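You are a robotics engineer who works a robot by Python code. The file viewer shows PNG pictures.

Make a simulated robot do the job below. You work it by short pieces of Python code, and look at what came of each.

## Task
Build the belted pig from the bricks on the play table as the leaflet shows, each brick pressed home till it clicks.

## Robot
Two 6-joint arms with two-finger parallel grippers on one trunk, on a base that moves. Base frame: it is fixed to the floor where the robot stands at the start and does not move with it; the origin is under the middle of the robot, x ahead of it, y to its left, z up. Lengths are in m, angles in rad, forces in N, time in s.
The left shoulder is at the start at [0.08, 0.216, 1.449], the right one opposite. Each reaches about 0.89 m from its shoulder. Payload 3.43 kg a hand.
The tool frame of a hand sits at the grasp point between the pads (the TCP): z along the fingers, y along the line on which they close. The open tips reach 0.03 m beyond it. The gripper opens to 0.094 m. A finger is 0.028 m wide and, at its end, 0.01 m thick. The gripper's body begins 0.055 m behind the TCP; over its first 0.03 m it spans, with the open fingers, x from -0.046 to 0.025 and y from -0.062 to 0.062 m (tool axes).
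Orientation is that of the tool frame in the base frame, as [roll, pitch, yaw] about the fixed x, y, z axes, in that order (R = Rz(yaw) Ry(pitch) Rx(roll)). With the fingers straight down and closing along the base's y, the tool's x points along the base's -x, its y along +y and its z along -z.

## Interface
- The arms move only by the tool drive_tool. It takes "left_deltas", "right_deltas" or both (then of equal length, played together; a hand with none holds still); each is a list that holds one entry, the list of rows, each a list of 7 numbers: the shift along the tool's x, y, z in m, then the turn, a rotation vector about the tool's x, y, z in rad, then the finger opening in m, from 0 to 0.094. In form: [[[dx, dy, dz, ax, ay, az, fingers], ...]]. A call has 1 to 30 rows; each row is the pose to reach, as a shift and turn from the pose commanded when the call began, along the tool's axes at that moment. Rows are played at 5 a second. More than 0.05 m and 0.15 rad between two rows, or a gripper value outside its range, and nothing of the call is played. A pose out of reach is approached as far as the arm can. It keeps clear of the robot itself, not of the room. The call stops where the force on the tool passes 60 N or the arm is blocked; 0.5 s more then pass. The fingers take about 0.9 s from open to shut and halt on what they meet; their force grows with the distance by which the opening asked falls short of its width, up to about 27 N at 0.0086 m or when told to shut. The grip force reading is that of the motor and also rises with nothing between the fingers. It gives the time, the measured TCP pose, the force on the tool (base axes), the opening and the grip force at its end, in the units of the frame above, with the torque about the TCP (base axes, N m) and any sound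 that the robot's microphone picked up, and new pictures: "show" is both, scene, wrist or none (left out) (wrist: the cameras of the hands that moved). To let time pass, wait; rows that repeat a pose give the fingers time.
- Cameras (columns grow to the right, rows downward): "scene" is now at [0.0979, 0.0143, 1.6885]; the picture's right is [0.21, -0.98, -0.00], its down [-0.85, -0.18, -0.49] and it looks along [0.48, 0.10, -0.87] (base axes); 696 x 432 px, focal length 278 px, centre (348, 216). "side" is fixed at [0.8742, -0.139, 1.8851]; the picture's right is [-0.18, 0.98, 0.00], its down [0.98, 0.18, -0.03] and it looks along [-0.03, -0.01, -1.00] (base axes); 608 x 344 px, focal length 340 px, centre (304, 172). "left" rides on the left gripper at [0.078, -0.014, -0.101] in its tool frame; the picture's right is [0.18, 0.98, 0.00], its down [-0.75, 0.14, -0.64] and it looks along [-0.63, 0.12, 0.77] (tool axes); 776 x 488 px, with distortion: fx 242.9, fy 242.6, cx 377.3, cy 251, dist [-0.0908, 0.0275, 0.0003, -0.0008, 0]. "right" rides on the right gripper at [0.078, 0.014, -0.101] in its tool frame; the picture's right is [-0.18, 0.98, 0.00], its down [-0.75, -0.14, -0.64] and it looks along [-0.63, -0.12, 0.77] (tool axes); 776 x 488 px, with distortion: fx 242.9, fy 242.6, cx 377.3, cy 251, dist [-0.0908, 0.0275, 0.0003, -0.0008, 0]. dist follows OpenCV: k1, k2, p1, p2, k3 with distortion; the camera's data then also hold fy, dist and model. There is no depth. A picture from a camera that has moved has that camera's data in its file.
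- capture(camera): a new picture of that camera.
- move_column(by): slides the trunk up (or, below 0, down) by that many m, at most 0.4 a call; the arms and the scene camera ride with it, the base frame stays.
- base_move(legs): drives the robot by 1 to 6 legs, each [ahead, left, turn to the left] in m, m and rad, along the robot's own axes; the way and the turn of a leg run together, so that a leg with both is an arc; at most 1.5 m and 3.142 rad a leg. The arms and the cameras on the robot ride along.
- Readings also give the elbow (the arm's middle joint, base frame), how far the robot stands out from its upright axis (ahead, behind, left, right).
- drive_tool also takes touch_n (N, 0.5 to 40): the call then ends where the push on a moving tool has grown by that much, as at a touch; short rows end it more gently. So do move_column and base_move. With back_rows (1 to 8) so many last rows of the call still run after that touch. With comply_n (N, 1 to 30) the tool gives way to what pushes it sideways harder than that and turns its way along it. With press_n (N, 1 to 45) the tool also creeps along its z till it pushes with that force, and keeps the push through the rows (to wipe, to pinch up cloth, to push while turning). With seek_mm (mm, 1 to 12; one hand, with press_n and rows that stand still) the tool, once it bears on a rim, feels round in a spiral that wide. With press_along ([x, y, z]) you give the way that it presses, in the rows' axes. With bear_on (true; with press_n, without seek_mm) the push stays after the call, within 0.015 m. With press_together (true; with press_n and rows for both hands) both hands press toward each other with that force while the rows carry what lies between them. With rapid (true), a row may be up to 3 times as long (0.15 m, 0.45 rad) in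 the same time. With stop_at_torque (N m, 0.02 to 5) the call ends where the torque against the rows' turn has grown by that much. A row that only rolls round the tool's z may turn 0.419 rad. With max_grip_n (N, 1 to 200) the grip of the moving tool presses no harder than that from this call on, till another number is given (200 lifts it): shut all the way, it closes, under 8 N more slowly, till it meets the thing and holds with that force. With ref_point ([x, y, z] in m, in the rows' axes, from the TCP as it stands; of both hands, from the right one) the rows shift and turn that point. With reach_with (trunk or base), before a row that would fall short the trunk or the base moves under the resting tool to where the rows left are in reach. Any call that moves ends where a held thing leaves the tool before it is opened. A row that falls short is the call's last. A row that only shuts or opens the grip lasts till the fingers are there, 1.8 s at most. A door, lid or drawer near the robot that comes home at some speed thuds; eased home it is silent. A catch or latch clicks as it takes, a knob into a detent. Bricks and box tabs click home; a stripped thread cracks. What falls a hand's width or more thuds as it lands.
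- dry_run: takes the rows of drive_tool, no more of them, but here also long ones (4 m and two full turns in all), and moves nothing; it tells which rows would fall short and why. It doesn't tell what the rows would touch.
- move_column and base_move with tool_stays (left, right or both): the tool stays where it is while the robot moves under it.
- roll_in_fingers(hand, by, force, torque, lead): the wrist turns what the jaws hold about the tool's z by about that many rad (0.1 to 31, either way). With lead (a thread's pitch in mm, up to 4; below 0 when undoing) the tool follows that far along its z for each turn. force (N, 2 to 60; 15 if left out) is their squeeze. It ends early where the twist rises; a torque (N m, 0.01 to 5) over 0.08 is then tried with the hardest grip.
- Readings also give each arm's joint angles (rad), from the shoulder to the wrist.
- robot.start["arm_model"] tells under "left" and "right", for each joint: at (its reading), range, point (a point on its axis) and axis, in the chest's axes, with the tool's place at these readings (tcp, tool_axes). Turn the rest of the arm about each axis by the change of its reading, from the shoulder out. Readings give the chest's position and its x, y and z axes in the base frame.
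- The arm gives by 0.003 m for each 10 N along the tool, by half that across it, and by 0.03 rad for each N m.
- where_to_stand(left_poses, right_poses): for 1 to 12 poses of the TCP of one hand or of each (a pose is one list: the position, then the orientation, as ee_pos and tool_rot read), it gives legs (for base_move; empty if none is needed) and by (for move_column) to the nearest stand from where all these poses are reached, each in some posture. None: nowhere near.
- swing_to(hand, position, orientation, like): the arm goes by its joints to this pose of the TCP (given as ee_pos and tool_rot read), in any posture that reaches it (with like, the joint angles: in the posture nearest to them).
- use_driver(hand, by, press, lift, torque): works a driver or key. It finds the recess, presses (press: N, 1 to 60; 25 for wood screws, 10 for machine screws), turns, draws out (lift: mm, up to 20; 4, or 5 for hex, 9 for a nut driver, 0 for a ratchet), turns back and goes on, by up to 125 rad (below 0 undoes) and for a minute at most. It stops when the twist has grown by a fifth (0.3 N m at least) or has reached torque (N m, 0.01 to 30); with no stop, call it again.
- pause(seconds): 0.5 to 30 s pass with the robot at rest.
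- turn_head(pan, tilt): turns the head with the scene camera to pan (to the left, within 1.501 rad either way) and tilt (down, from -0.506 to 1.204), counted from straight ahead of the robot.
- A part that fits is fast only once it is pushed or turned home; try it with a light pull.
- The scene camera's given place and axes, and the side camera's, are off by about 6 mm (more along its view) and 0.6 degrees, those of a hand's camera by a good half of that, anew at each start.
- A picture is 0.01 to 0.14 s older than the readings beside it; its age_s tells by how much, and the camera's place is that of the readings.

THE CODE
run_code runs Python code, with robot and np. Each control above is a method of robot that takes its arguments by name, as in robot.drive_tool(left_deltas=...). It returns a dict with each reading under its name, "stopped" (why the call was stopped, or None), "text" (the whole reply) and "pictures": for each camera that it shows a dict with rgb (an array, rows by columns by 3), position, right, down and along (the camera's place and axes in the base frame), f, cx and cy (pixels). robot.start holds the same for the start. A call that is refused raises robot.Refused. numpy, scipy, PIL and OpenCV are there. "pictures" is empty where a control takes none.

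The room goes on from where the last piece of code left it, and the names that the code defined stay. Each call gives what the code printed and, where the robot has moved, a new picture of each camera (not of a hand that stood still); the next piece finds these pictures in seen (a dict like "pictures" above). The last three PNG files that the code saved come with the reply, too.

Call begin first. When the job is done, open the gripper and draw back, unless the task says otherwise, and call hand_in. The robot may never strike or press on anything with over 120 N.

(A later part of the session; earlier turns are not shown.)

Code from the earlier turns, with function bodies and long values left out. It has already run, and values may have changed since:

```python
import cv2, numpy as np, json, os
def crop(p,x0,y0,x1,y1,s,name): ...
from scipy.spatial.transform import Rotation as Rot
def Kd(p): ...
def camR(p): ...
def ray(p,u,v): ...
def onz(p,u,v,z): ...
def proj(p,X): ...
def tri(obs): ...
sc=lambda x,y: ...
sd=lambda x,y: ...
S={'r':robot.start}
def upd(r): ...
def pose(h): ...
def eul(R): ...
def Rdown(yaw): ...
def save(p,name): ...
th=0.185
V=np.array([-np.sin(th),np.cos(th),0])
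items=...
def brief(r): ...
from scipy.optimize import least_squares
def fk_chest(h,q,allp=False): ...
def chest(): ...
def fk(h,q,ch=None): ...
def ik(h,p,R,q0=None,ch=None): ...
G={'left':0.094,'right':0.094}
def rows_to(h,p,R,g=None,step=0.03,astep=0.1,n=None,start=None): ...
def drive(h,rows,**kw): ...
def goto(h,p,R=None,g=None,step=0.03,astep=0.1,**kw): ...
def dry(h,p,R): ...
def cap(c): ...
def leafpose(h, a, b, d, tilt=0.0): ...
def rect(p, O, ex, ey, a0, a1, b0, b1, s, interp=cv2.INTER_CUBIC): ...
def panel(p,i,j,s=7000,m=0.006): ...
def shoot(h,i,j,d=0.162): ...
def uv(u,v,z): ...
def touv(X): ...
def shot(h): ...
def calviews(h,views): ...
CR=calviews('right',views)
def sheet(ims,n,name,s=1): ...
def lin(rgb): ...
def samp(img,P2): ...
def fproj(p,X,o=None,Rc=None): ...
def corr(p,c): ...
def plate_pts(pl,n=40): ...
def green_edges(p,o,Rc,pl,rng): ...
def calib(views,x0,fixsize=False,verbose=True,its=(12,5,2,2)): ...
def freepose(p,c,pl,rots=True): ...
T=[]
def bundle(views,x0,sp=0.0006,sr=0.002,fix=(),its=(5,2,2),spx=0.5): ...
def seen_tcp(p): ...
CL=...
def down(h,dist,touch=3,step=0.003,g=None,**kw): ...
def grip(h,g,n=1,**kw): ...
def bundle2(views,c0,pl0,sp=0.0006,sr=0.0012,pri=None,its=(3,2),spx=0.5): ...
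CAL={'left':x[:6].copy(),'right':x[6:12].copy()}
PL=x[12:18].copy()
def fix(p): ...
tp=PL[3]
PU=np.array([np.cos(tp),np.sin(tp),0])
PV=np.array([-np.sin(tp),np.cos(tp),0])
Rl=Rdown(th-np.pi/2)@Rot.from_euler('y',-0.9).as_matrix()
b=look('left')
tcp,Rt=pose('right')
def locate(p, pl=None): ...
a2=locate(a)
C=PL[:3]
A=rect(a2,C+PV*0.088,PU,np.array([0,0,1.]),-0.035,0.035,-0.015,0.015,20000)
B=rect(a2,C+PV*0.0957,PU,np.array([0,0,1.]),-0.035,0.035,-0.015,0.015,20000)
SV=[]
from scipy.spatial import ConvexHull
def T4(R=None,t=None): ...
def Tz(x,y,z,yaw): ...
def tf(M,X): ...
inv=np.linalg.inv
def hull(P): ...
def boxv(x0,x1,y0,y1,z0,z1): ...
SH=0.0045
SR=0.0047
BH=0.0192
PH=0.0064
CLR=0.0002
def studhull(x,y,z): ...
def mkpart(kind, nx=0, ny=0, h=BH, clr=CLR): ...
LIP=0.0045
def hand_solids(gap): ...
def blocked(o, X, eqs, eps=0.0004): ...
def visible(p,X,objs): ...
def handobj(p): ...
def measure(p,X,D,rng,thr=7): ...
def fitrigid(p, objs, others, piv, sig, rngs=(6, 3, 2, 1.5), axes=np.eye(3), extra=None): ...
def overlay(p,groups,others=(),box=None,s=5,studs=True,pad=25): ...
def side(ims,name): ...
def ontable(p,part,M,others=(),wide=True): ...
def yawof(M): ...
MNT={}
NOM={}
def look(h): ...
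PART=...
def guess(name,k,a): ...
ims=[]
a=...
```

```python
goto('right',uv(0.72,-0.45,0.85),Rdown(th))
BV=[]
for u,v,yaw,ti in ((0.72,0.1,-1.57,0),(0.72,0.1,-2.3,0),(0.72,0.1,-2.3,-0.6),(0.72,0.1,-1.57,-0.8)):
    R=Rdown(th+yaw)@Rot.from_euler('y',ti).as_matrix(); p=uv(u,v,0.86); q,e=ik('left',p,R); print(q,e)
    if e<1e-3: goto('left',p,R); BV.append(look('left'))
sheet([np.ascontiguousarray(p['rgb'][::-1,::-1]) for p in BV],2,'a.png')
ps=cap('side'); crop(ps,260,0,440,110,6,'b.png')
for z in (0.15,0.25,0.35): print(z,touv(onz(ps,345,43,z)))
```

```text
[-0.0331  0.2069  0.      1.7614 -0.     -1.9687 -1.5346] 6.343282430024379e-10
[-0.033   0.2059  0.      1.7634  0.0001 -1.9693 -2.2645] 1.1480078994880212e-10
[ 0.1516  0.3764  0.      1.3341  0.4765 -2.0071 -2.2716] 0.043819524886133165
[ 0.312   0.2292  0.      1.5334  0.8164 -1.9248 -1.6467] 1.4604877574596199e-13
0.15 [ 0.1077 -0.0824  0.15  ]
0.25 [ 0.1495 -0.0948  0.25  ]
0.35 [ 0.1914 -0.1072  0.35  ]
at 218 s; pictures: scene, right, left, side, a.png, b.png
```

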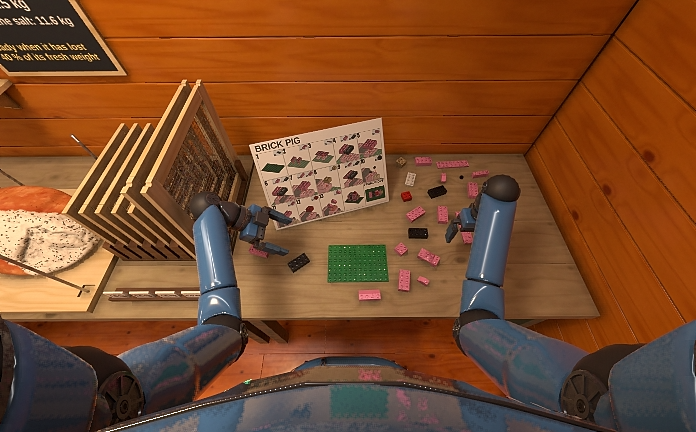

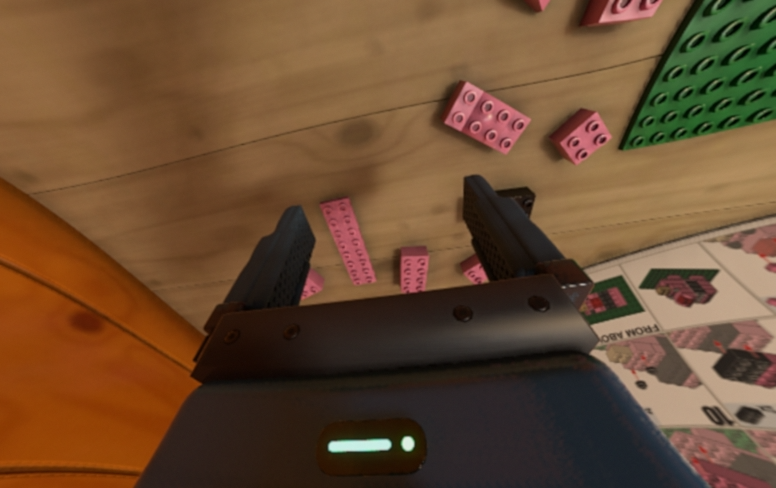

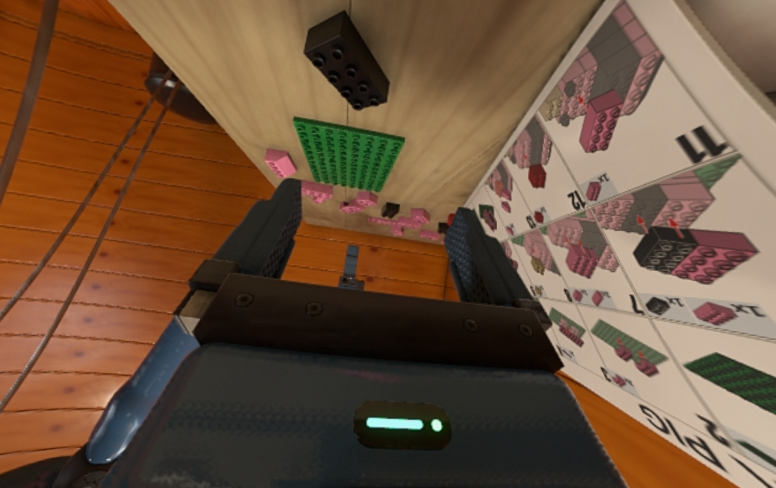

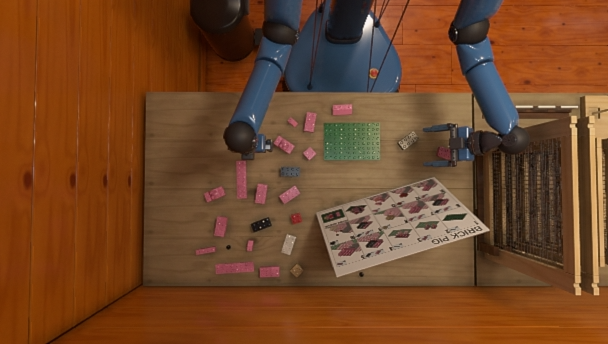

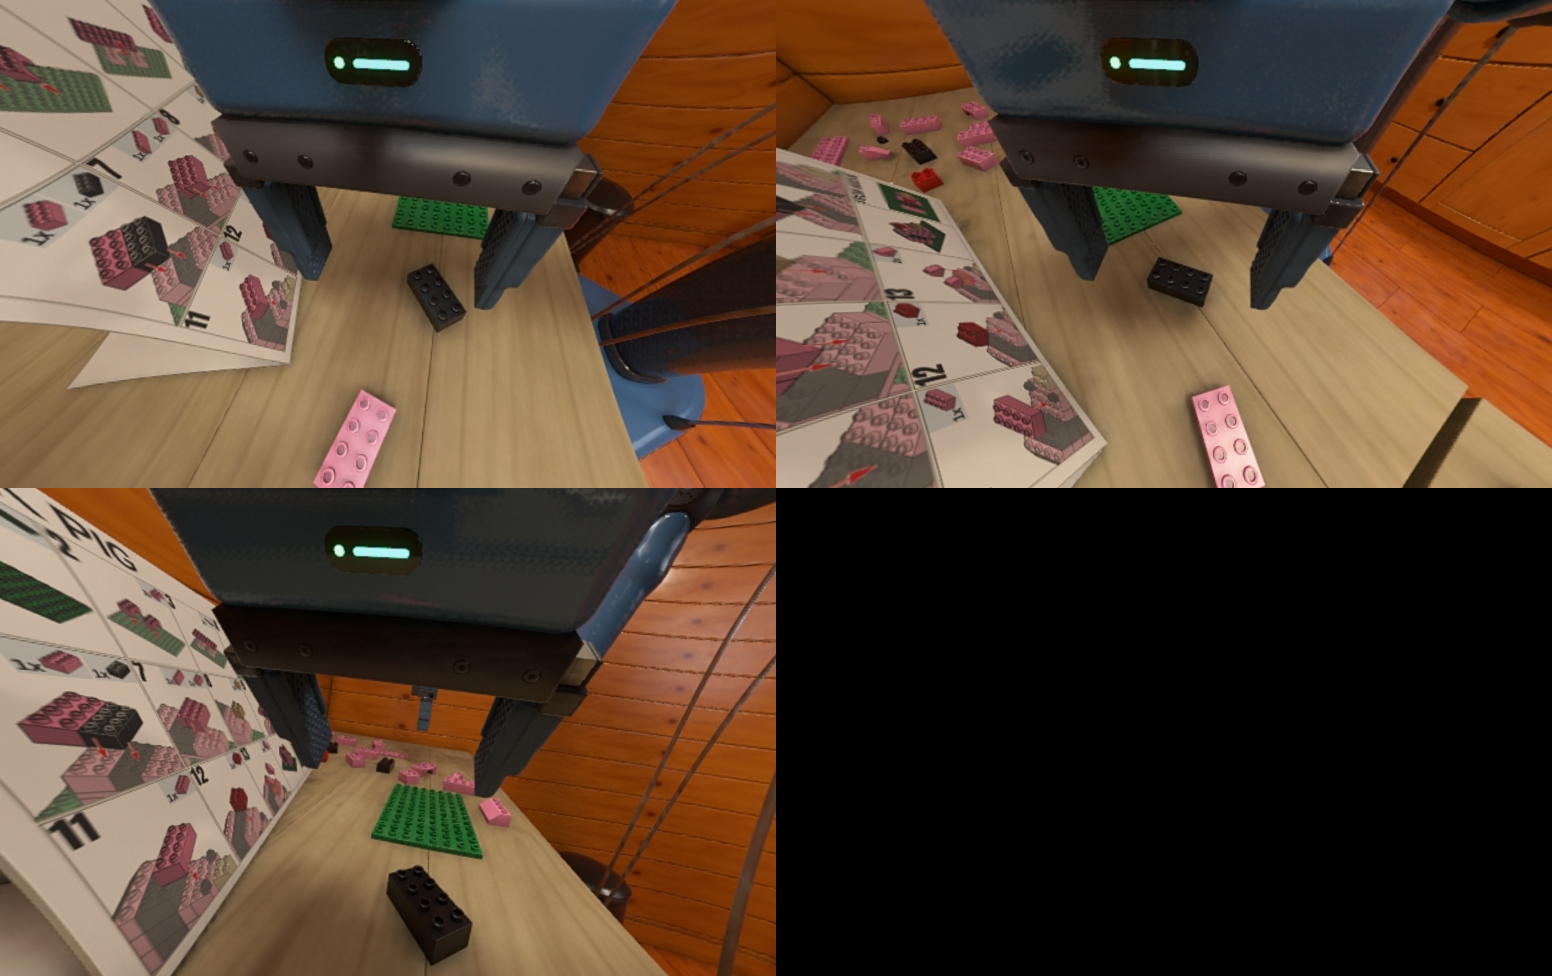

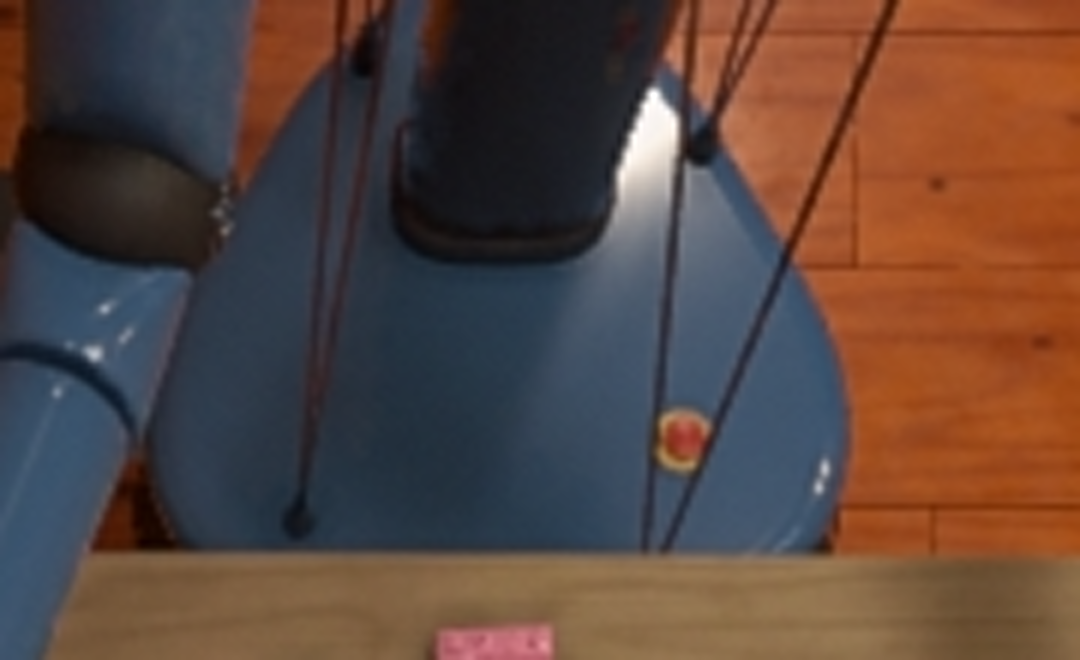

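```python
pb=BV[-1]
def plane(p,a,b):
    o,r1=ray(p,*a);_,r2=ray(p,*b); n=np.cross(r1,r2); return n/np.linalg.norm(n),o
for s_pts,l_pts in ((((309.5,86.7),(317,0)),((163,85),(0,345))),(((309.5,86.7),(324,0)),((175,90),(0,415))),(((309.5,86.7),(324,0)),((163,85),(0,345))),(((309.5,86.7),(317,0)),((175,90),(0,415)))):
    n1,o1=plane(ps,*s_pts);n2,o2=plane(pb,*l_pts)
    print([touv(np.linalg.solve(np.array([n1,n2,[0,0,1]]),[n1@o1,n2@o2,z])) for z in(0.25,0.72,1.1)])
goto('left',uv(0.70,0.08,0.86),Rdown(th-1.57)); goto('left',uv(0.72,0.1,0.86),Rdown(th))
def chest_at(u,v,z,hd=None):
    return uv(u,v,z),Rot.from_euler('z',th if hd is None else hd).as_matrix()
for cz in (1.05,1.1,1.15,1.2,1.25,1.3,1.4):
    o=[]
    for z in (0.755,0.80,0.88):
        ok=[d for d in np.arange(0.3,0.8,0.01) if (lambda q,e:e<1e-3 and q[3]>0.25)(*ik('right',uv(d,-0.216,z),Rdown(th),q0=[0,.5,0,1.2,0,-1.7,0],ch=chest_at(0,0,cz)))]
        o.append((z,round(min(ok),2),round(max(ok),2)) if ok else None)
    print(cz,o)
for u_,v_ in ((200,286),(300,286),(400,287)): print('table back edge',touv(onz(ps,u_,v_,0.72)))
crop(ps,140,230,420,310,5,'b.png')
```

```text
[array([ 0.3665, -0.2686,  0.25  ]), array([ 0.2534, -0.2551,  0.72  ]), array([ 0.162 , -0.2443,  1.1   ])]
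[array([ 0.3726, -0.2698,  0.25  ]), array([ 0.2981, -0.243 ,  0.72  ]), array([ 0.2379, -0.2213,  1.1   ])]
[array([ 0.3664, -0.2687,  0.25  ]), array([ 0.2706, -0.2383,  0.72  ]), array([ 0.1932, -0.2138,  1.1   ])]
[array([ 0.3732, -0.2692,  0.25  ]), array([ 0.2842, -0.2578,  0.72  ]), array([ 0.2123, -0.2487,  1.1   ])]
1.05 [(0.755, np.float64(0.7), np.float64(0.75)), (0.8, np.float64(0.72), np.float64(0.76)), (0.88, np.float64(0.75), np.float64(0.76))]
1.1 [(0.755, np.float64(0.66), np.float64(0.74)), (0.8, np.float64(0.69), np.float64(0.75)), (0.88, np.float64(0.73), np.float64(0.76))]
1.15 [(0.755, np.float64(0.61), np.float64(0.73)), (0.8, np.float64(0.66), np.float64(0.74)), (0.88, np.float64(0.71), np.float64(0.76))]
1.2 [(0.755, np.float64(0.51), np.float64(0.72)), (0.8, np.float64(0.6), np.float64(0.73)), (0.88, np.float64(0.68), np.float64(0.75))]
1.25 [(0.755, np.float64(0.3), np.float64(0.69)), (0.8, np.float64(0.5), np.float64(0.71)), (0.88, np.float64(0.64), np.float64(0.74))]
1.3 [(0.755, np.float64(0.3), np.float64(0.67)), (0.8, np.float64(0.3), np.float64(0.69)), (0.88, np.float64(0.57), np.float64(0.72))]
1.4 [(0.755, np.float64(0.3), np.float64(0.6)), (0.8, np.float64(0.3), np.float64(0.63)), (0.88, np.float64(0.3), np.float64(0.68))]
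table back edge [ 1.1806 -0.6494  0.72  ]
table back edge [ 1.1812 -0.3104  0.72  ]
table back edge [1.1852 0.0288 0.72  ]
at 224 s; pictures: scene, left, side, b.png
```

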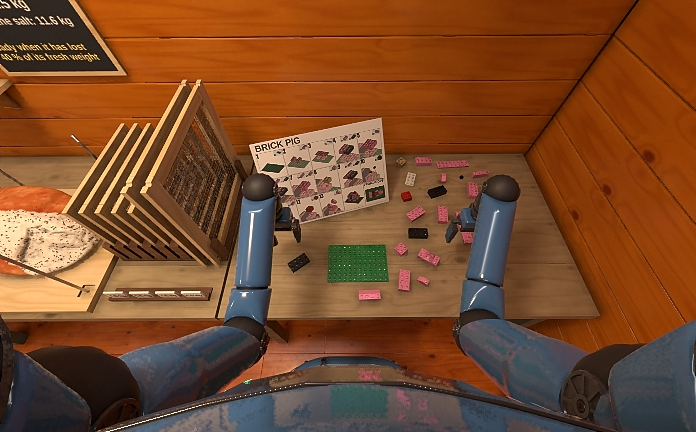

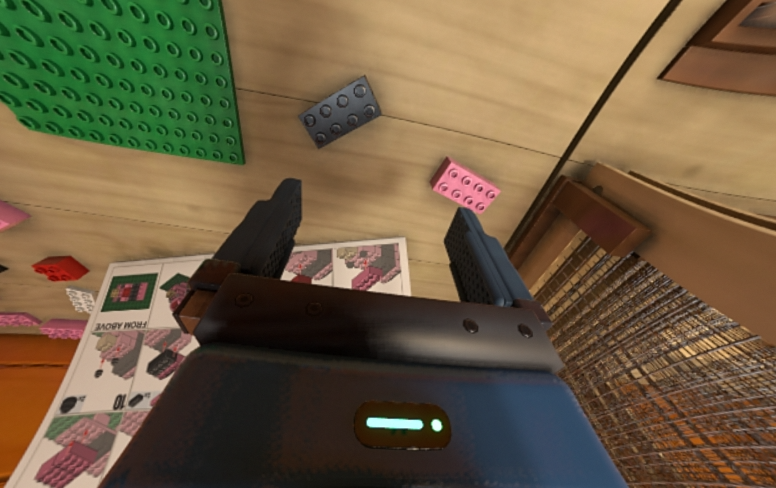

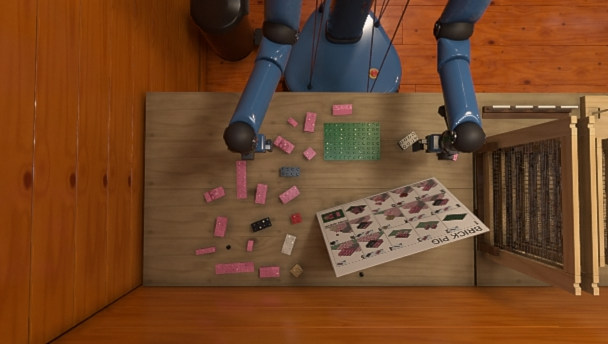

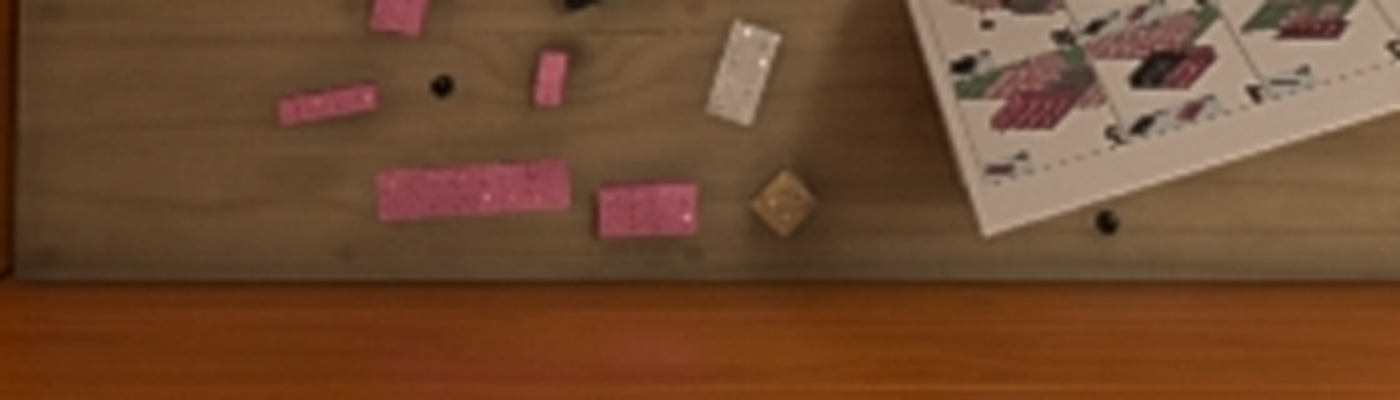

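```python
open('mot.py','w').write(r'''
from scipy.spatial.transform import Slerp
def meas(h): p,R=pose(h); return T4(R,p)
def resync(h): CMD[h]=meas(h); CN[h]=1
def drive(h,rows,blend=True,**kw):
    kw.setdefault('show','none')
    r=robot.drive_tool(**{h+'_deltas':[[list(map(float,x)) for x in rows]]},**kw); G[h]=float(rows[-1][6]); upd(r)
    M=CMD[h]@T4(Rot.from_rotvec(rows[-1][3:6]).as_matrix(),rows[-1][:3]); m=meas(h)
    dp=m[:3,3]-M[:3,3]; dr=Rot.from_matrix(m[:3,:3]@M[:3,:3].T).as_rotvec()
    if r['stopped'] or 'press_n' in kw or np.linalg.norm(dp)>0.005 or np.linalg.norm(dr)>0.02: resync(h)
    else:
        if blend and np.linalg.norm(rows[-1][:3])>0.0015:
            CN[h]=min(CN[h]+1,5); k=1/CN[h]; M[:3,3]+=k*dp
        if blend and np.linalg.norm(rows[-1][3:6])>0.02: M[:3,:3]=Rot.from_rotvec(dr*0.4).as_matrix()@M[:3,:3]
        CMD[h]=M
    for k in r:
        if 'sound' in k or 'hear' in k or 'mic' in k: print('   SOUND',k,r[k])
    return r
def goto(h,p,R=None,g=None,step=0.03,astep=0.12,check=True,**kw):
    R=CMD[h][:3,:3] if R is None else R; p=np.array(p,float)
    if check:
        q,e=ik(h,p,R)
        if e>2e-3: raise RuntimeError(f'out of reach {touv(p)} e={e:.4f} q={q}')
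    while True:
        rows=rows_to(h,p,R,g,step,astep,start=(CMD[h][:3,3],CMD[h][:3,:3]))
        r=drive(h,rows[:30],**kw)
        if len(rows)<=30 or r['stopped']: break
    pp,RR=pose(h); e=np.linalg.norm(pp-p); ea=np.linalg.norm(Rot.from_matrix(RR@R.T).as_rotvec())
    if r['stopped'] or e>0.0045 or ea>0.02: print('goto',h,'stopped',r['stopped'],'err',pp-p,round(ea,3))
    if r['stopped'] and 'touch_n' not in kw: raise RuntimeError('stopped')
    return r
def shift(h,d,rv=(0,0,0),g=None,**kw):
    # shift (world axes) and turn (world axes) from the commanded pose
    return goto(h,CMD[h][:3,3]+np.array(d,float),Rot.from_rotvec(rv).as_matrix()@CMD[h][:3,:3],g,**kw)
def toolyaw(R): return float(np.arctan2(-R[1,0],-R[0,0]))
def wrap(a): return (a+np.pi)%(2*np.pi)-np.pi
def turnto(h,p,yaw,g=None,**kw):
    # go to a fingers-down pose, turning the way that keeps clear of the wrist's stop (yaw counted from the robot's heading)
    hd=S['r']['robot x, y, heading'][2]; y0=wrap(toolyaw(CMD[h][:3,:3])-hd); y1=wrap(yaw-hd)
    if abs(y1-y0)>2.6: goto(h,(CMD[h][:3,3]+np.array(p))/2,Rdown(hd+(y0+y1)/2),g,check=False,**kw)
    return goto(h,p,Rdown(yaw),g,**kw)
def base(legs,**kw):
    r=upd(robot.base_move(legs=legs,**kw)); resync('left');resync('right')
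    x,y,hd=r['robot x, y, heading']; print('base',touv([x,y,0])[:2],round(hd-th,3),r['stopped']); return r
def base_to(u,v,hd=0.0,**kw):
    x,y,h0=S['r']['robot x, y, heading']; d=uv(u,v,0)[:2]-[x,y]; c,s=np.cos(h0),np.sin(h0)
    legs=[[float(c*d[0]+s*d[1]),float(-s*d[0]+c*d[1]),0.0]]
    if abs(th+hd-h0)>0.015: legs.append([0.0,0.0,float(th+hd-h0)])
    return base(legs,**kw)
def column(by,**kw):
    r=upd(robot.move_column(by=float(by),**kw)); resync('left');resync('right'); return r
def column_to(z,**kw):
    r=column(z-S['r']['chest position'][2],**kw); print('chest',r['chest position'][2],r['stopped']); return r
''')
CMD={};CN={}
exec(open('mot.py').read()); resync('left');resync('right')
ZT=0.720
M=guess('stack a','arch',-0.6)
turnto('right',uv(0.702,-0.36,0.80),th-0.6,g=0.094)
p=look('right'); M,i=ontable(p,PART['arch'],M); print(touv(M[:3,3]),yawof(M)-th,i['n'],i['inl'],i['rms'])
save(overlay(p,[([(PART['arch'],M)],(0,255,255))],[handobj(p)],s=7),'a.png')
```

```text
[ 0.7035 -0.3596  0.7203] -0.5861512170950434 151 0.9006622516556292 0.22791196012521905
at 225 s; pictures: scene, right, side, a.png
```

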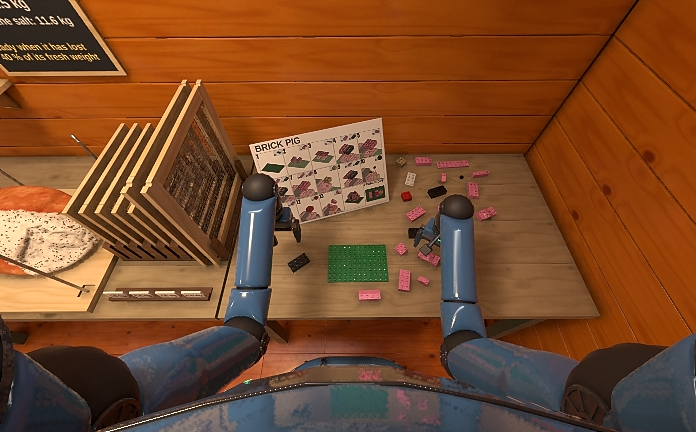

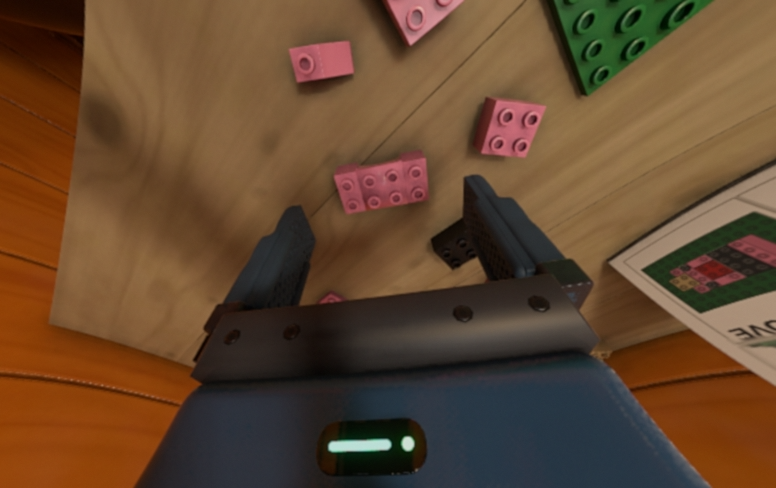

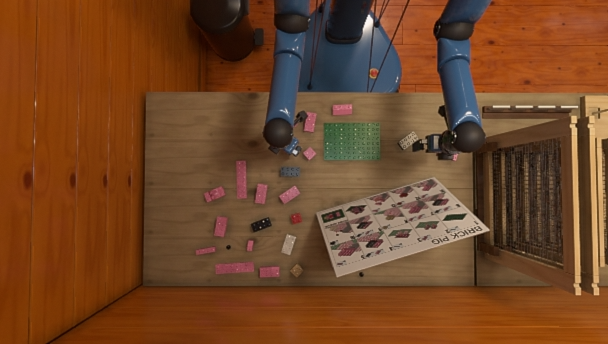

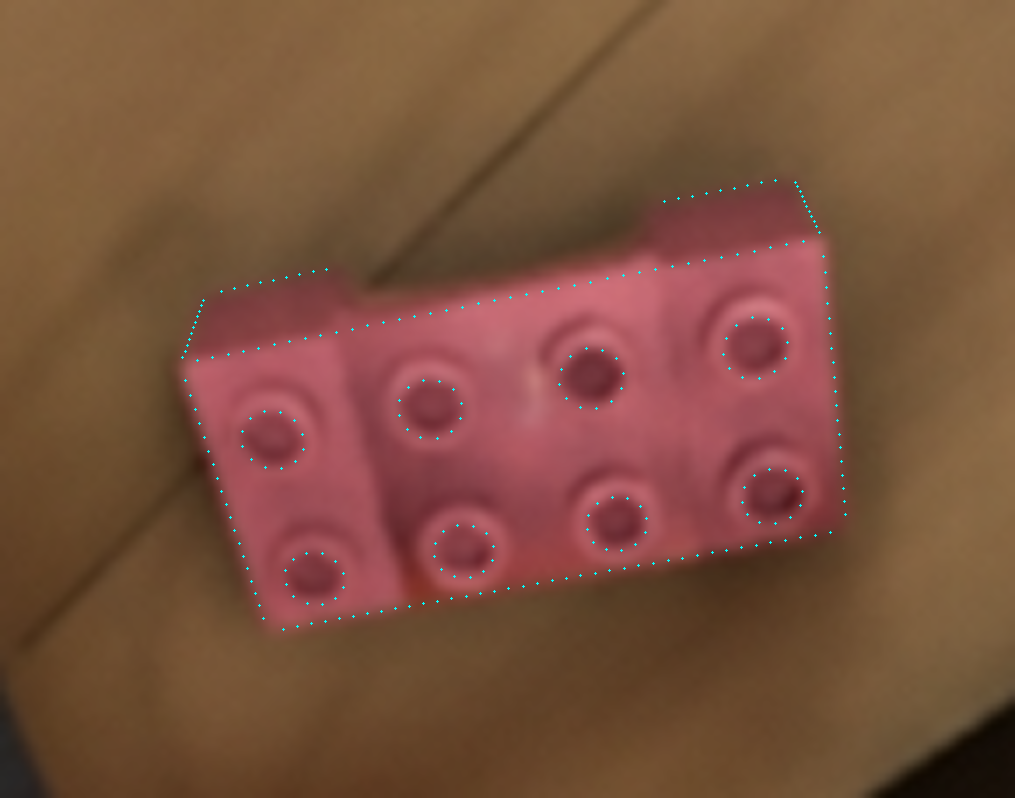

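```python
open('pick.py','w').write(r'''
def grasp_pose(M,rel,tip,offx=0.0,offy=0.0):
    # rel: tool yaw against the part's yaw (0/pi: closes along the part's Y); offx: where the part's centre shall sit on the tool's x
    R=Rdown(yawof(M)+rel); p=np.array([M[0,3],M[1,3],M[2,3]+tip+0.03])-R[:,0]*offx-R[:,1]*offy; return p,R
def intool(p,M): return inv(p['Tt'])@M
def show_in(Mt,rel):
    e=Rot.from_matrix(Mt[:3,:3]@(Rdown(rel).T).T).as_rotvec()
    return f"in tool: xyz={np.round(Mt[:3,3]*1000,2)} rot(mrad)={np.round(e*1000,1)}"
def inhand(p,part,Mt,sig=(.002,.001,.0005,.003,.01,.005),rngs=(4,2,1.5),extra=None):
    M0=p['Tt']@Mt
    Md,i=fitrigid(p,[(part,M0)],[handobj(p)],M0[:3,3],sig,rngs=rngs,axes=p['Rt'],extra=extra)
    return intool(p,Md@M0),i
def approach(h,k,M,rel,tip,g,offx=0.0,offy=0.0,tol=(0.0012,0.0012,0.0008),hover=None,z0=ZT):
    part=PART[k]; M=M.copy(); M[2,3]=z0; p,R=grasp_pose(M,rel,tip,offx,offy)
    hz=z0+part['h']+SH+0.03+0.012 if hover is None else hover
    turnto(h,[p[0],p[1],max(hz,CMD[h][2,3])],toolyaw(R),g=g); goto(h,[p[0],p[1],hz],R)
    a=look(h); M,i=ontable(a,part,M); print(' hover fit',touv(M[:3,3]),round(yawof(M)-th,3),i['n'],round(i['inl'],2))
    if i['inl']<0.55: save(overlay(a,[([(part,M)],(0,255,255))],[handobj(a)]),'a.png'); raise RuntimeError('bad fit')
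    M[2,3]=z0; p,R=grasp_pose(M,rel,tip,offx,offy); goto(h,[p[0],p[1],hz],R)
    goto(h,p+[0,0,0.002 if tip<0.004 else 0],R,step=0.008,touch_n=6)
    for it in range(8):
        a=look(h); M[2,3]=z0; Md,i=fitrigid(a,[(part,M)],[handobj(a)],M[:3,3],[.005,.005,.0008,1e-4,1e-4,.05],rngs=(5,3,2,1.5)); M=Md@M
        Mt=intool(a,M); e=Mt[:3,3]-[offx,offy,0.03+tip]; print('  ',show_in(Mt,rel),i['n'],round(i['inl'],2))
        if np.all(np.abs(e)<tol): break
        w=a['Rt']@e*(0.7 if it<2 else 0.4)
        if np.linalg.norm(w)<0.0017: shift(h,[0,0,0.003]); w=w-[0,0,0.003]
        shift(h,w,step=0.008,touch_n=6)
    return M,Mt,a
def close(h,k,Mt,rel,gmax=200,centre=True):
    r=grip(h,0.0,max_grip_n=gmax); r=upd(robot.pause(seconds=0.5)); a=look(h)
    Mt=Mt.copy()
    if centre: Mt[1,3]=0; Mt[:3,:3]=Rdown(rel).T
    Mt,i=inhand(a,PART[k],Mt); print(' gap',r[h+'_finger_gap'],'grip',r[h+'_grasp_force'],'F',r[h+'_wrist_force'],show_in(Mt,rel),i['n'],round(i['inl'],2))
    return Mt,a
def lift(h,k,Mt,rel,dz=0.05,**kw):
    shift(h,[0,0,dz],step=0.02); a=look(h); Mt,i=inhand(a,PART[k],Mt,**kw); print(' lifted gap',S['r'][h+'_finger_gap'],show_in(Mt,rel),i['n'],round(i['inl'],2),np.round(i['sd']*1000,2))
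    return Mt,a
def ovh(a,k,Mt,s=6,**kw): return overlay(a,[([(PART[k],a['Tt']@Mt)],(0,255,255))],[handobj(a)],s=s,**kw)
''')
exec(open('pick.py').read())
M,Mt,a=approach('right','arch',M,0,0.008,0.080)
Mt,b=close('right','arch',Mt,0)
Mt,c=lift('right','arch',Mt,0)
side([ovh(b,'arch',Mt,s=5),ovh(c,'arch',Mt,s=5)],'a.png')
```

```text
hover fit [ 0.7025 -0.3593  0.72  ] -0.585 153 0.88
   in tool: xyz=[ 0.27  0.45 36.42] rot(mrad)=[-4.  -3.   5.6] 135 0.91
   in tool: xyz=[ 0.58  0.27 38.36] rot(mrad)=[-4.  -3.9  5.2] 140 0.92
 gap 0.0627 grip 27.3 F [-0.8, 0.6, 0.4] in tool: xyz=[ 0.71 -0.04 38.19] rot(mrad)=[ 0.  -8.4  0.3] 111 0.85
 lifted gap 0.0627 in tool: xyz=[ 0.68 -0.15 38.3 ] rot(mrad)=[ -0.  -12.1   1.1] 112 0.82 [0.22 0.15 0.33 2.92 8.5  3.88]
at 233 s; pictures: scene, right, side, a.png
```

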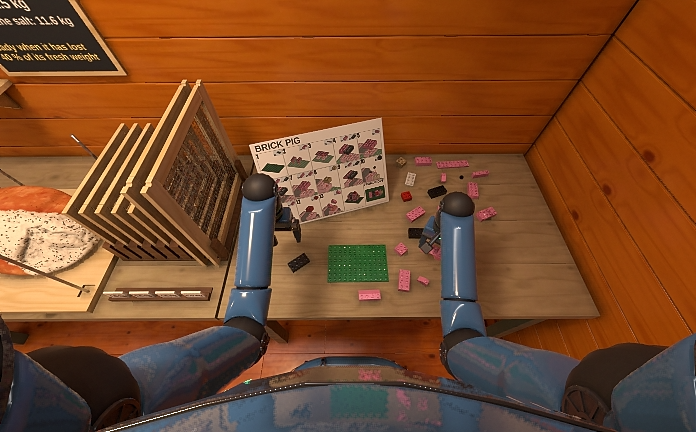

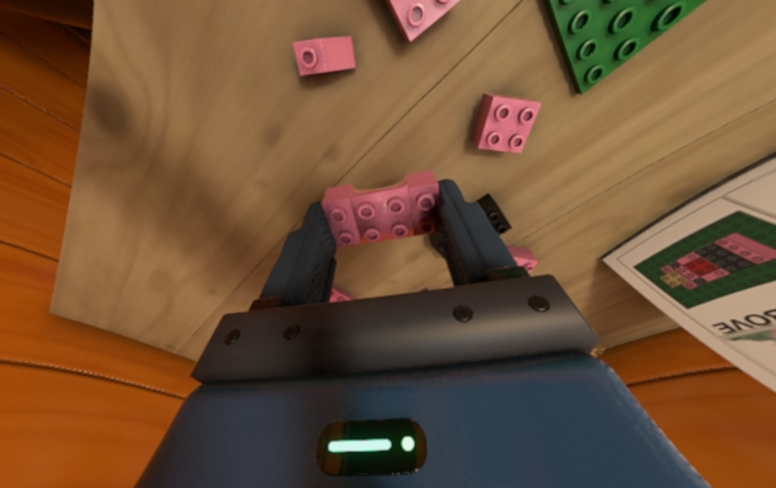

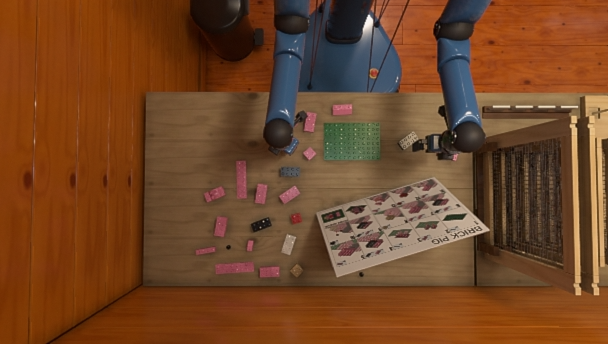

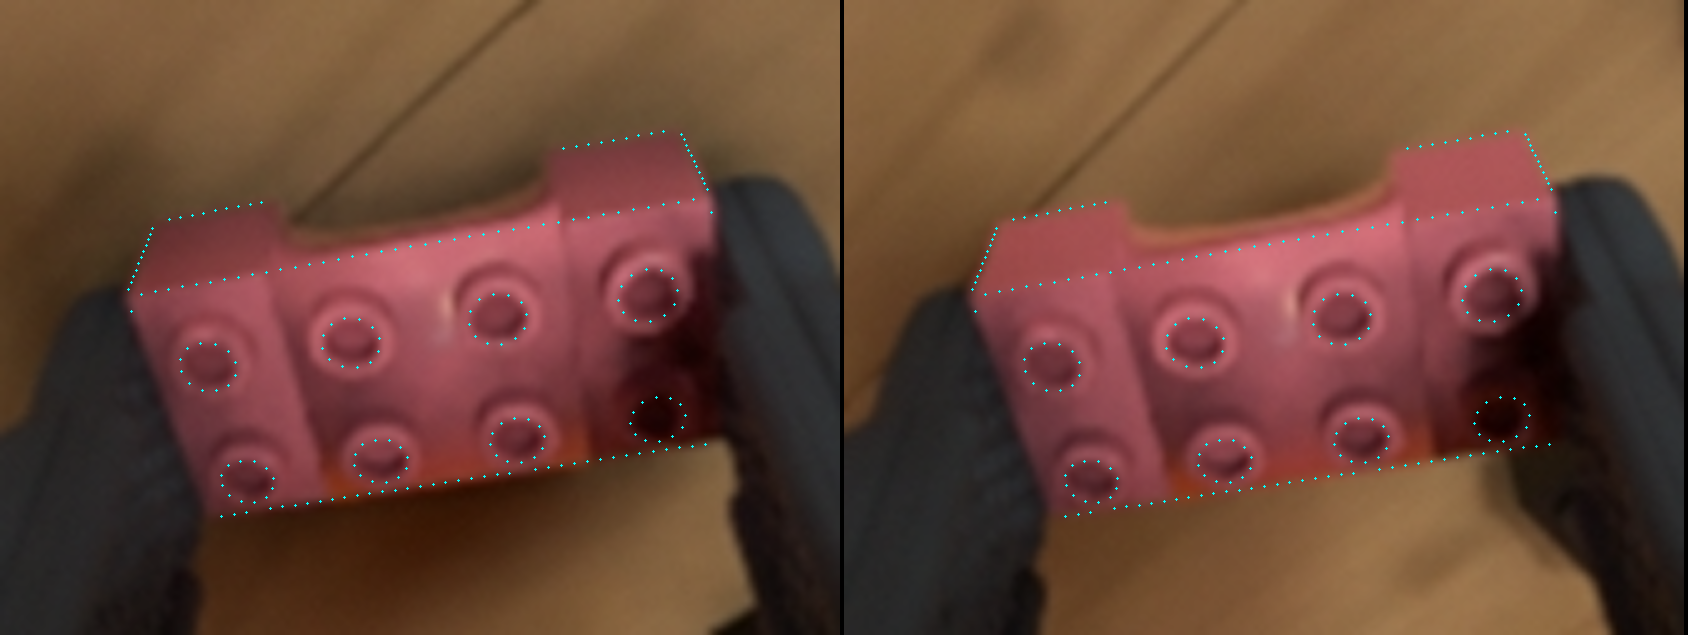

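```python
open('place.py','w').write(r'''
def cell(i,j,z,yaw): return Tz((j-3.5)*.016,-(i-5.5)*.016,z,yaw)
def sobjs(M=None): return [(PART[k],(ST['M'] if M is None else M)@L) for k,L in ST['parts']]
def seest(a,held=None,rngs=(5,3,2,1.5),sig=(.004,.004,.001,.0012,.0012,.02)):
    oth=[handobj(a)]+([(PART[held[0]],a['Tt']@held[1])] if held else [])
    Md,i=fitrigid(a,sobjs(),oth,a['tcp']+a['Rt'][:,2]*0.04,sig,rngs=rngs)
    return Md@ST['M'],i
def perr(h,k,Mt,L,pr=True,refit=False):
    a=look(h)
    if refit: Mt,_=inhand(a,PART[k],Mt)
    Ms,i=seest(a,(k,Mt)); E=inv(Ms@L)@a['Tt']@Mt   # held part in the target's frame
    e=E[:3,3]; w=Rot.from_matrix(E[:3,:3]).as_rotvec(); Rw=(Ms@L)[:3,:3]
    if pr: print(f"  off(mm, part axes)={np.round(e*1000,2)} rot(mrad)={np.round(w*1000,1)} n={i['n']} inl={i.get('inl',0):.2f} sd={np.round(i['sd'][:3]*1000,2)} F={S['r'][h+'_wrist_force']}")
    return dict(a=a,Ms=Ms,e=e,w=w,ew=Rw@e,ww=Rw@w,i=i,Mt=Mt,k=k)
def ovp(z,s=4,box=None):
    a=z['a']; return overlay(a,[([(PART[z['k']],a['Tt']@z['Mt'])],(0,255,255)),(sobjs(z['Ms']),(255,255,0))],[handobj(a)],s=s,box=box or (230,60,530,290))
def carry(h,k,Mt,L,above=0.02,safe=None):
    Tt=ST['M']@L@inv(Mt); p=Tt[:3,3]+[0,0,above]; yaw=toolyaw(Tt[:3,:3])
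    zs=max(CMD[h][2,3],p[2],safe or 0)
    if zs>CMD[h][2,3]+0.002: shift(h,[0,0,zs-CMD[h][2,3]])
    turnto(h,[p[0],p[1],zs],yaw); goto(h,p,Rdown(yaw),step=0.015)
def align(h,k,Mt,L,above,tol=0.0004,rtol=0.006,ztol=0.0015,maxit=25,bias=(0,0)):
    # the arm lands with a random error, so: try again till the camera shows it small
    hist=[]; n=0
    for it in range(maxit):
        z=perr(h,k,Mt,L); e=z['e']-[bias[0],bias[1],above]; ew=(z['Ms']@L)[:3,:3]@e
        rot=np.abs(z['w'][2])>rtol or np.linalg.norm(z['w'][:2])>2.2*rtol
        if np.abs(e[:2]).max()<tol and abs(e[2])<ztol and not rot and (it>0 or above<0.012): return z
        hist.append(CMD[h][:3,3]-ew)
        if np.linalg.norm(ew)>0.004: hist=[]; aim=CMD[h][:3,3]-ew
        else: aim=np.mean(hist,0)
        R=CMD[h][:3,:3]
        if rot:
            n+=1; R=Rot.from_rotvec(-z['ww']*(1 if n==1 else .6)).as_matrix()@R
            goto(h,aim+[0,0,0.004],Rot.from_rotvec([0,0,0.025]).as_matrix()@R,check=False); hist=hist[-1:]
        elif np.linalg.norm(aim-CMD[h][:3,3])<0.003: drive(h,rows_to(h,aim+[0,0,0.003],R,start=(CMD[h][:3,3],CMD[h][:3,:3])),blend=False)
        drive(h,rows_to(h,aim,R,step=0.01,start=(CMD[h][:3,3],CMD[h][:3,:3])),blend=False)
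    print('  align: not within tolerance'); return z
''')
exec(open('place.py').read())
ST=dict(M=Tz(PL[0],PL[1],ZT,PL[3]),parts=[('base',np.eye(4))])
L=cell(2.5,3.5,PH,np.pi/2)
carry('right','arch',Mt,L,above=0.025)
z=align('right','arch',Mt,L,0.018)
for by in (-0.002,-0.002,-0.001,-0.003,-0.0005):
    r=column(by); print(by,r['chest position'],r['stopped'],r['right_joint angles']); z=perr('right','arch',Mt,L)
save(ovp(z),'a.png')
```

```text
off(mm, part axes)=[-0.67  0.47 25.5 ] rot(mrad)=[  2.4 -14.9   2.1] n=75 inl=1.00 sd=[0.77 3.93 0.22] F=[-0.5, 0.0, -0.5]
  off(mm, part axes)=[ 3.96  0.03 17.83] rot(mrad)=[-4.   3.1  2.6] n=99 inl=1.00 sd=[0.16 0.27 0.21] F=[0.4, 0.4, 0.6]
  off(mm, part axes)=[-4.67 -0.13 18.48] rot(mrad)=[-7.3  1.3  2.5] n=101 inl=0.97 sd=[0.18 0.32 0.21] F=[0.2, -0.2, 0.3]
  off(mm, part axes)=[ 4.5  -0.52 17.08] rot(mrad)=[-4.3  2.   2.9] n=99 inl=0.99 sd=[0.16 0.27 0.21] F=[0.2, -0.7, 0.0]
  off(mm, part axes)=[-3.2   1.11 18.01] rot(mrad)=[-4.7  1.2  2.8] n=102 inl=0.94 sd=[0.17 0.32 0.21] F=[-0.9, -0.1, 0.3]
  off(mm, part axes)=[-0.52 -0.09 17.05] rot(mrad)=[-3.9  3.7  2.5] n=100 inl=0.97 sd=[0.17 0.3  0.2 ] F=[0.1, -0.3, -0.9]
  off(mm, part axes)=[-0.4  -0.47 17.44] rot(mrad)=[-3.6  3.7  2.3] n=100 inl=0.99 sd=[0.17 0.3  0.21] F=[-0.5, 0.5, 0.0]
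  off(mm, part axes)=[ 3.91 -0.26 17.98] rot(mrad)=[-5.3  4.4  1.9] n=99 inl=1.00 sd=[0.16 0.27 0.2 ] F=[0.0, -0.2, 0.0]
  off(mm, part axes)=[ 3.25  0.06 18.76] rot(mrad)=[-5.3  3.2  2.4] n=102 inl=1.00 sd=[0.16 0.27 0.2 ] F=[-0.8, -0.4, -0.4]
  off(mm, part axes)=[-1.98 -0.42 18.13] rot(mrad)=[-5.3  4.4  2.1] n=101 inl=0.95 sd=[0.17 0.31 0.2 ] F=[-0.6, -0.6, 0.1]
  off(mm, part axes)=[-1.88  0.14 18.62] rot(mrad)=[-3.3  3.2  2.6] n=100 inl=0.97 sd=[0.17 0.31 0.21] F=[0.0, -0.8, 0.1]
  off(mm, part axes)=[ 3.48 -0.49 18.47] rot(mrad)=[-4.9  2.4  2. ] n=100 inl=1.00 sd=[0.17 0.27 0.21] F=[-1.0, 0.8, -0.2]
  off(mm, part axes)=[-1.46  0.19 18.54] rot(mrad)=[-6.   4.8  2.3] n=100 inl=0.98 sd=[0.17 0.3  0.21] F=[-0.3, -0.5, -0.7]
  off(mm, part axes)=[-1.54 -0.3  18.  ] rot(mrad)=[-3.1  4.3  2.4] n=101 inl=0.95 sd=[0.17 0.31 0.2 ] F=[-0.3, 1.1, -0.3]
  off(mm, part axes)=[-1.49  0.02 18.87] rot(mrad)=[-3.   3.3  2.8] n=100 inl=0.98 sd=[0.17 0.3  0.21] F=[-0.2, -0.1, 0.3]
  off(mm, part axes)=[-1.46  0.53 17.49] rot(mrad)=[-2.6  3.9  2.3] n=100 inl=0.94 sd=[0.17 0.32 0.21] F=[0.3, -0.5, 0.3]
  off(mm, part axes)=[-1.17  0.92 18.29] rot(mrad)=[-5.1  3.5  2.6] n=100 inl=0.99 sd=[0.17 0.29 0.2 ] F=[-0.4, -0.3, 0.0]
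  off(mm, part axes)=[-1.13  0.48 18.02] rot(mrad)=[-4.5  3.8  2.4] n=99 inl=0.98 sd=[0.17 0.31 0.2 ] F=[0.2, -0.6, -1.0]
  off(mm, part axes)=[-1.23  0.28 18.22] rot(mrad)=[-5.   4.4  2.3] n=99 inl=0.98 sd=[0.16 0.29 0.2 ] F=[0.6, -0.2, 0.3]
  off(mm, part axes)=[-2.11 -0.26 17.73] rot(mrad)=[-3.8  3.5  2.3] n=101 inl=0.97 sd=[0.17 0.31 0.21] F=[-0.1, 0.7, -0.3]
  off(mm, part axes)=[-1.85  0.37 18.05] rot(mrad)=[-4.5  4.4  2.1] n=100 inl=0.94 sd=[0.17 0.32 0.2 ] F=[0.3, -0.4, -0.2]
  off(mm, part axes)=[ 3.18 -0.11 18.8 ] rot(mrad)=[-4.3  3.1  2.3] n=101 inl=1.00 sd=[0.16 0.28 0.2 ] F=[0.6, -0.5, 0.4]
  off(mm, part axes)=[ 3.43 -0.47 18.44] rot(mrad)=[-4.4  2.9  1.9] n=100 inl=1.00 sd=[0.16 0.28 0.2 ] F=[0.1, 0.0, 0.7]
  off(mm, part axes)=[-1.67  0.55 17.69] rot(mrad)=[-5.2  3.4  2.4] n=100 inl=0.95 sd=[0.17 0.31 0.2 ] F=[0.7, 0.0, -0.9]
  off(mm, part axes)=[ 3.49  0.   18.41] rot(mrad)=[-4.6  3.4  2.3] n=101 inl=1.00 sd=[0.16 0.27 0.2 ] F=[0.1, -1.5, -0.7]
  align: not within tolerance
-0.002 [0.2381, -0.0587, 1.3231] None [-0.56, 0.271, 0.0, 1.422, -0.016, -1.698, -1.021]
  off(mm, part axes)=[-1.53  0.4  15.77] rot(mrad)=[-3.9  2.8  2.7] n=100 inl=0.95 sd=[0.17 0.31 0.2 ] F=[-0.5, 0.3, 0.6]
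-0.002 [0.238, -0.0577, 1.3194] None [-0.56, 0.272, 0.0, 1.429, -0.016, -1.703, -1.021]
  off(mm, part axes)=[-1.31 -0.1  14.92] rot(mrad)=[-4.7  1.8  2.8] n=100 inl=0.97 sd=[0.17 0.3  0.2 ] F=[-0.1, -0.4, 0.6]
-0.001 [0.2379, -0.0578, 1.3195] None [-0.56, 0.272, 0.0, 1.422, -0.016, -1.698, -1.023]
  off(mm, part axes)=[-1.2   0.01 13.14] rot(mrad)=[-5.4  4.4  1.8] n=99 inl=0.94 sd=[0.17 0.32 0.2 ] F=[0.3, 0.6, 0.4]
-0.003 [0.2391, -0.0579, 1.3152] None [-0.56, 0.272, 0.0, 1.426, -0.016, -1.702, -1.021]
  off(mm, part axes)=[-1.18 -0.16 10.24] rot(mrad)=[-5.3  2.6  2.6] n=99 inl=0.96 sd=[0.17 0.31 0.19] F=[0.4, -0.2, 0.3]
-0.0005 [0.2392, -0.0579, 1.3152] None [-0.562, 0.272, 0.0, 1.426, -0.016, -1.7, -1.021]
  off(mm, part axes)=[-1.19  0.34  9.91] rot(mrad)=[-4.8  2.9  2.5] n=99 inl=0.95 sd=[0.17 0.31 0.19] F=[0.4, 0.1, 0.0]
at 266 s; pictures: scene, right, left, side, a.png
```

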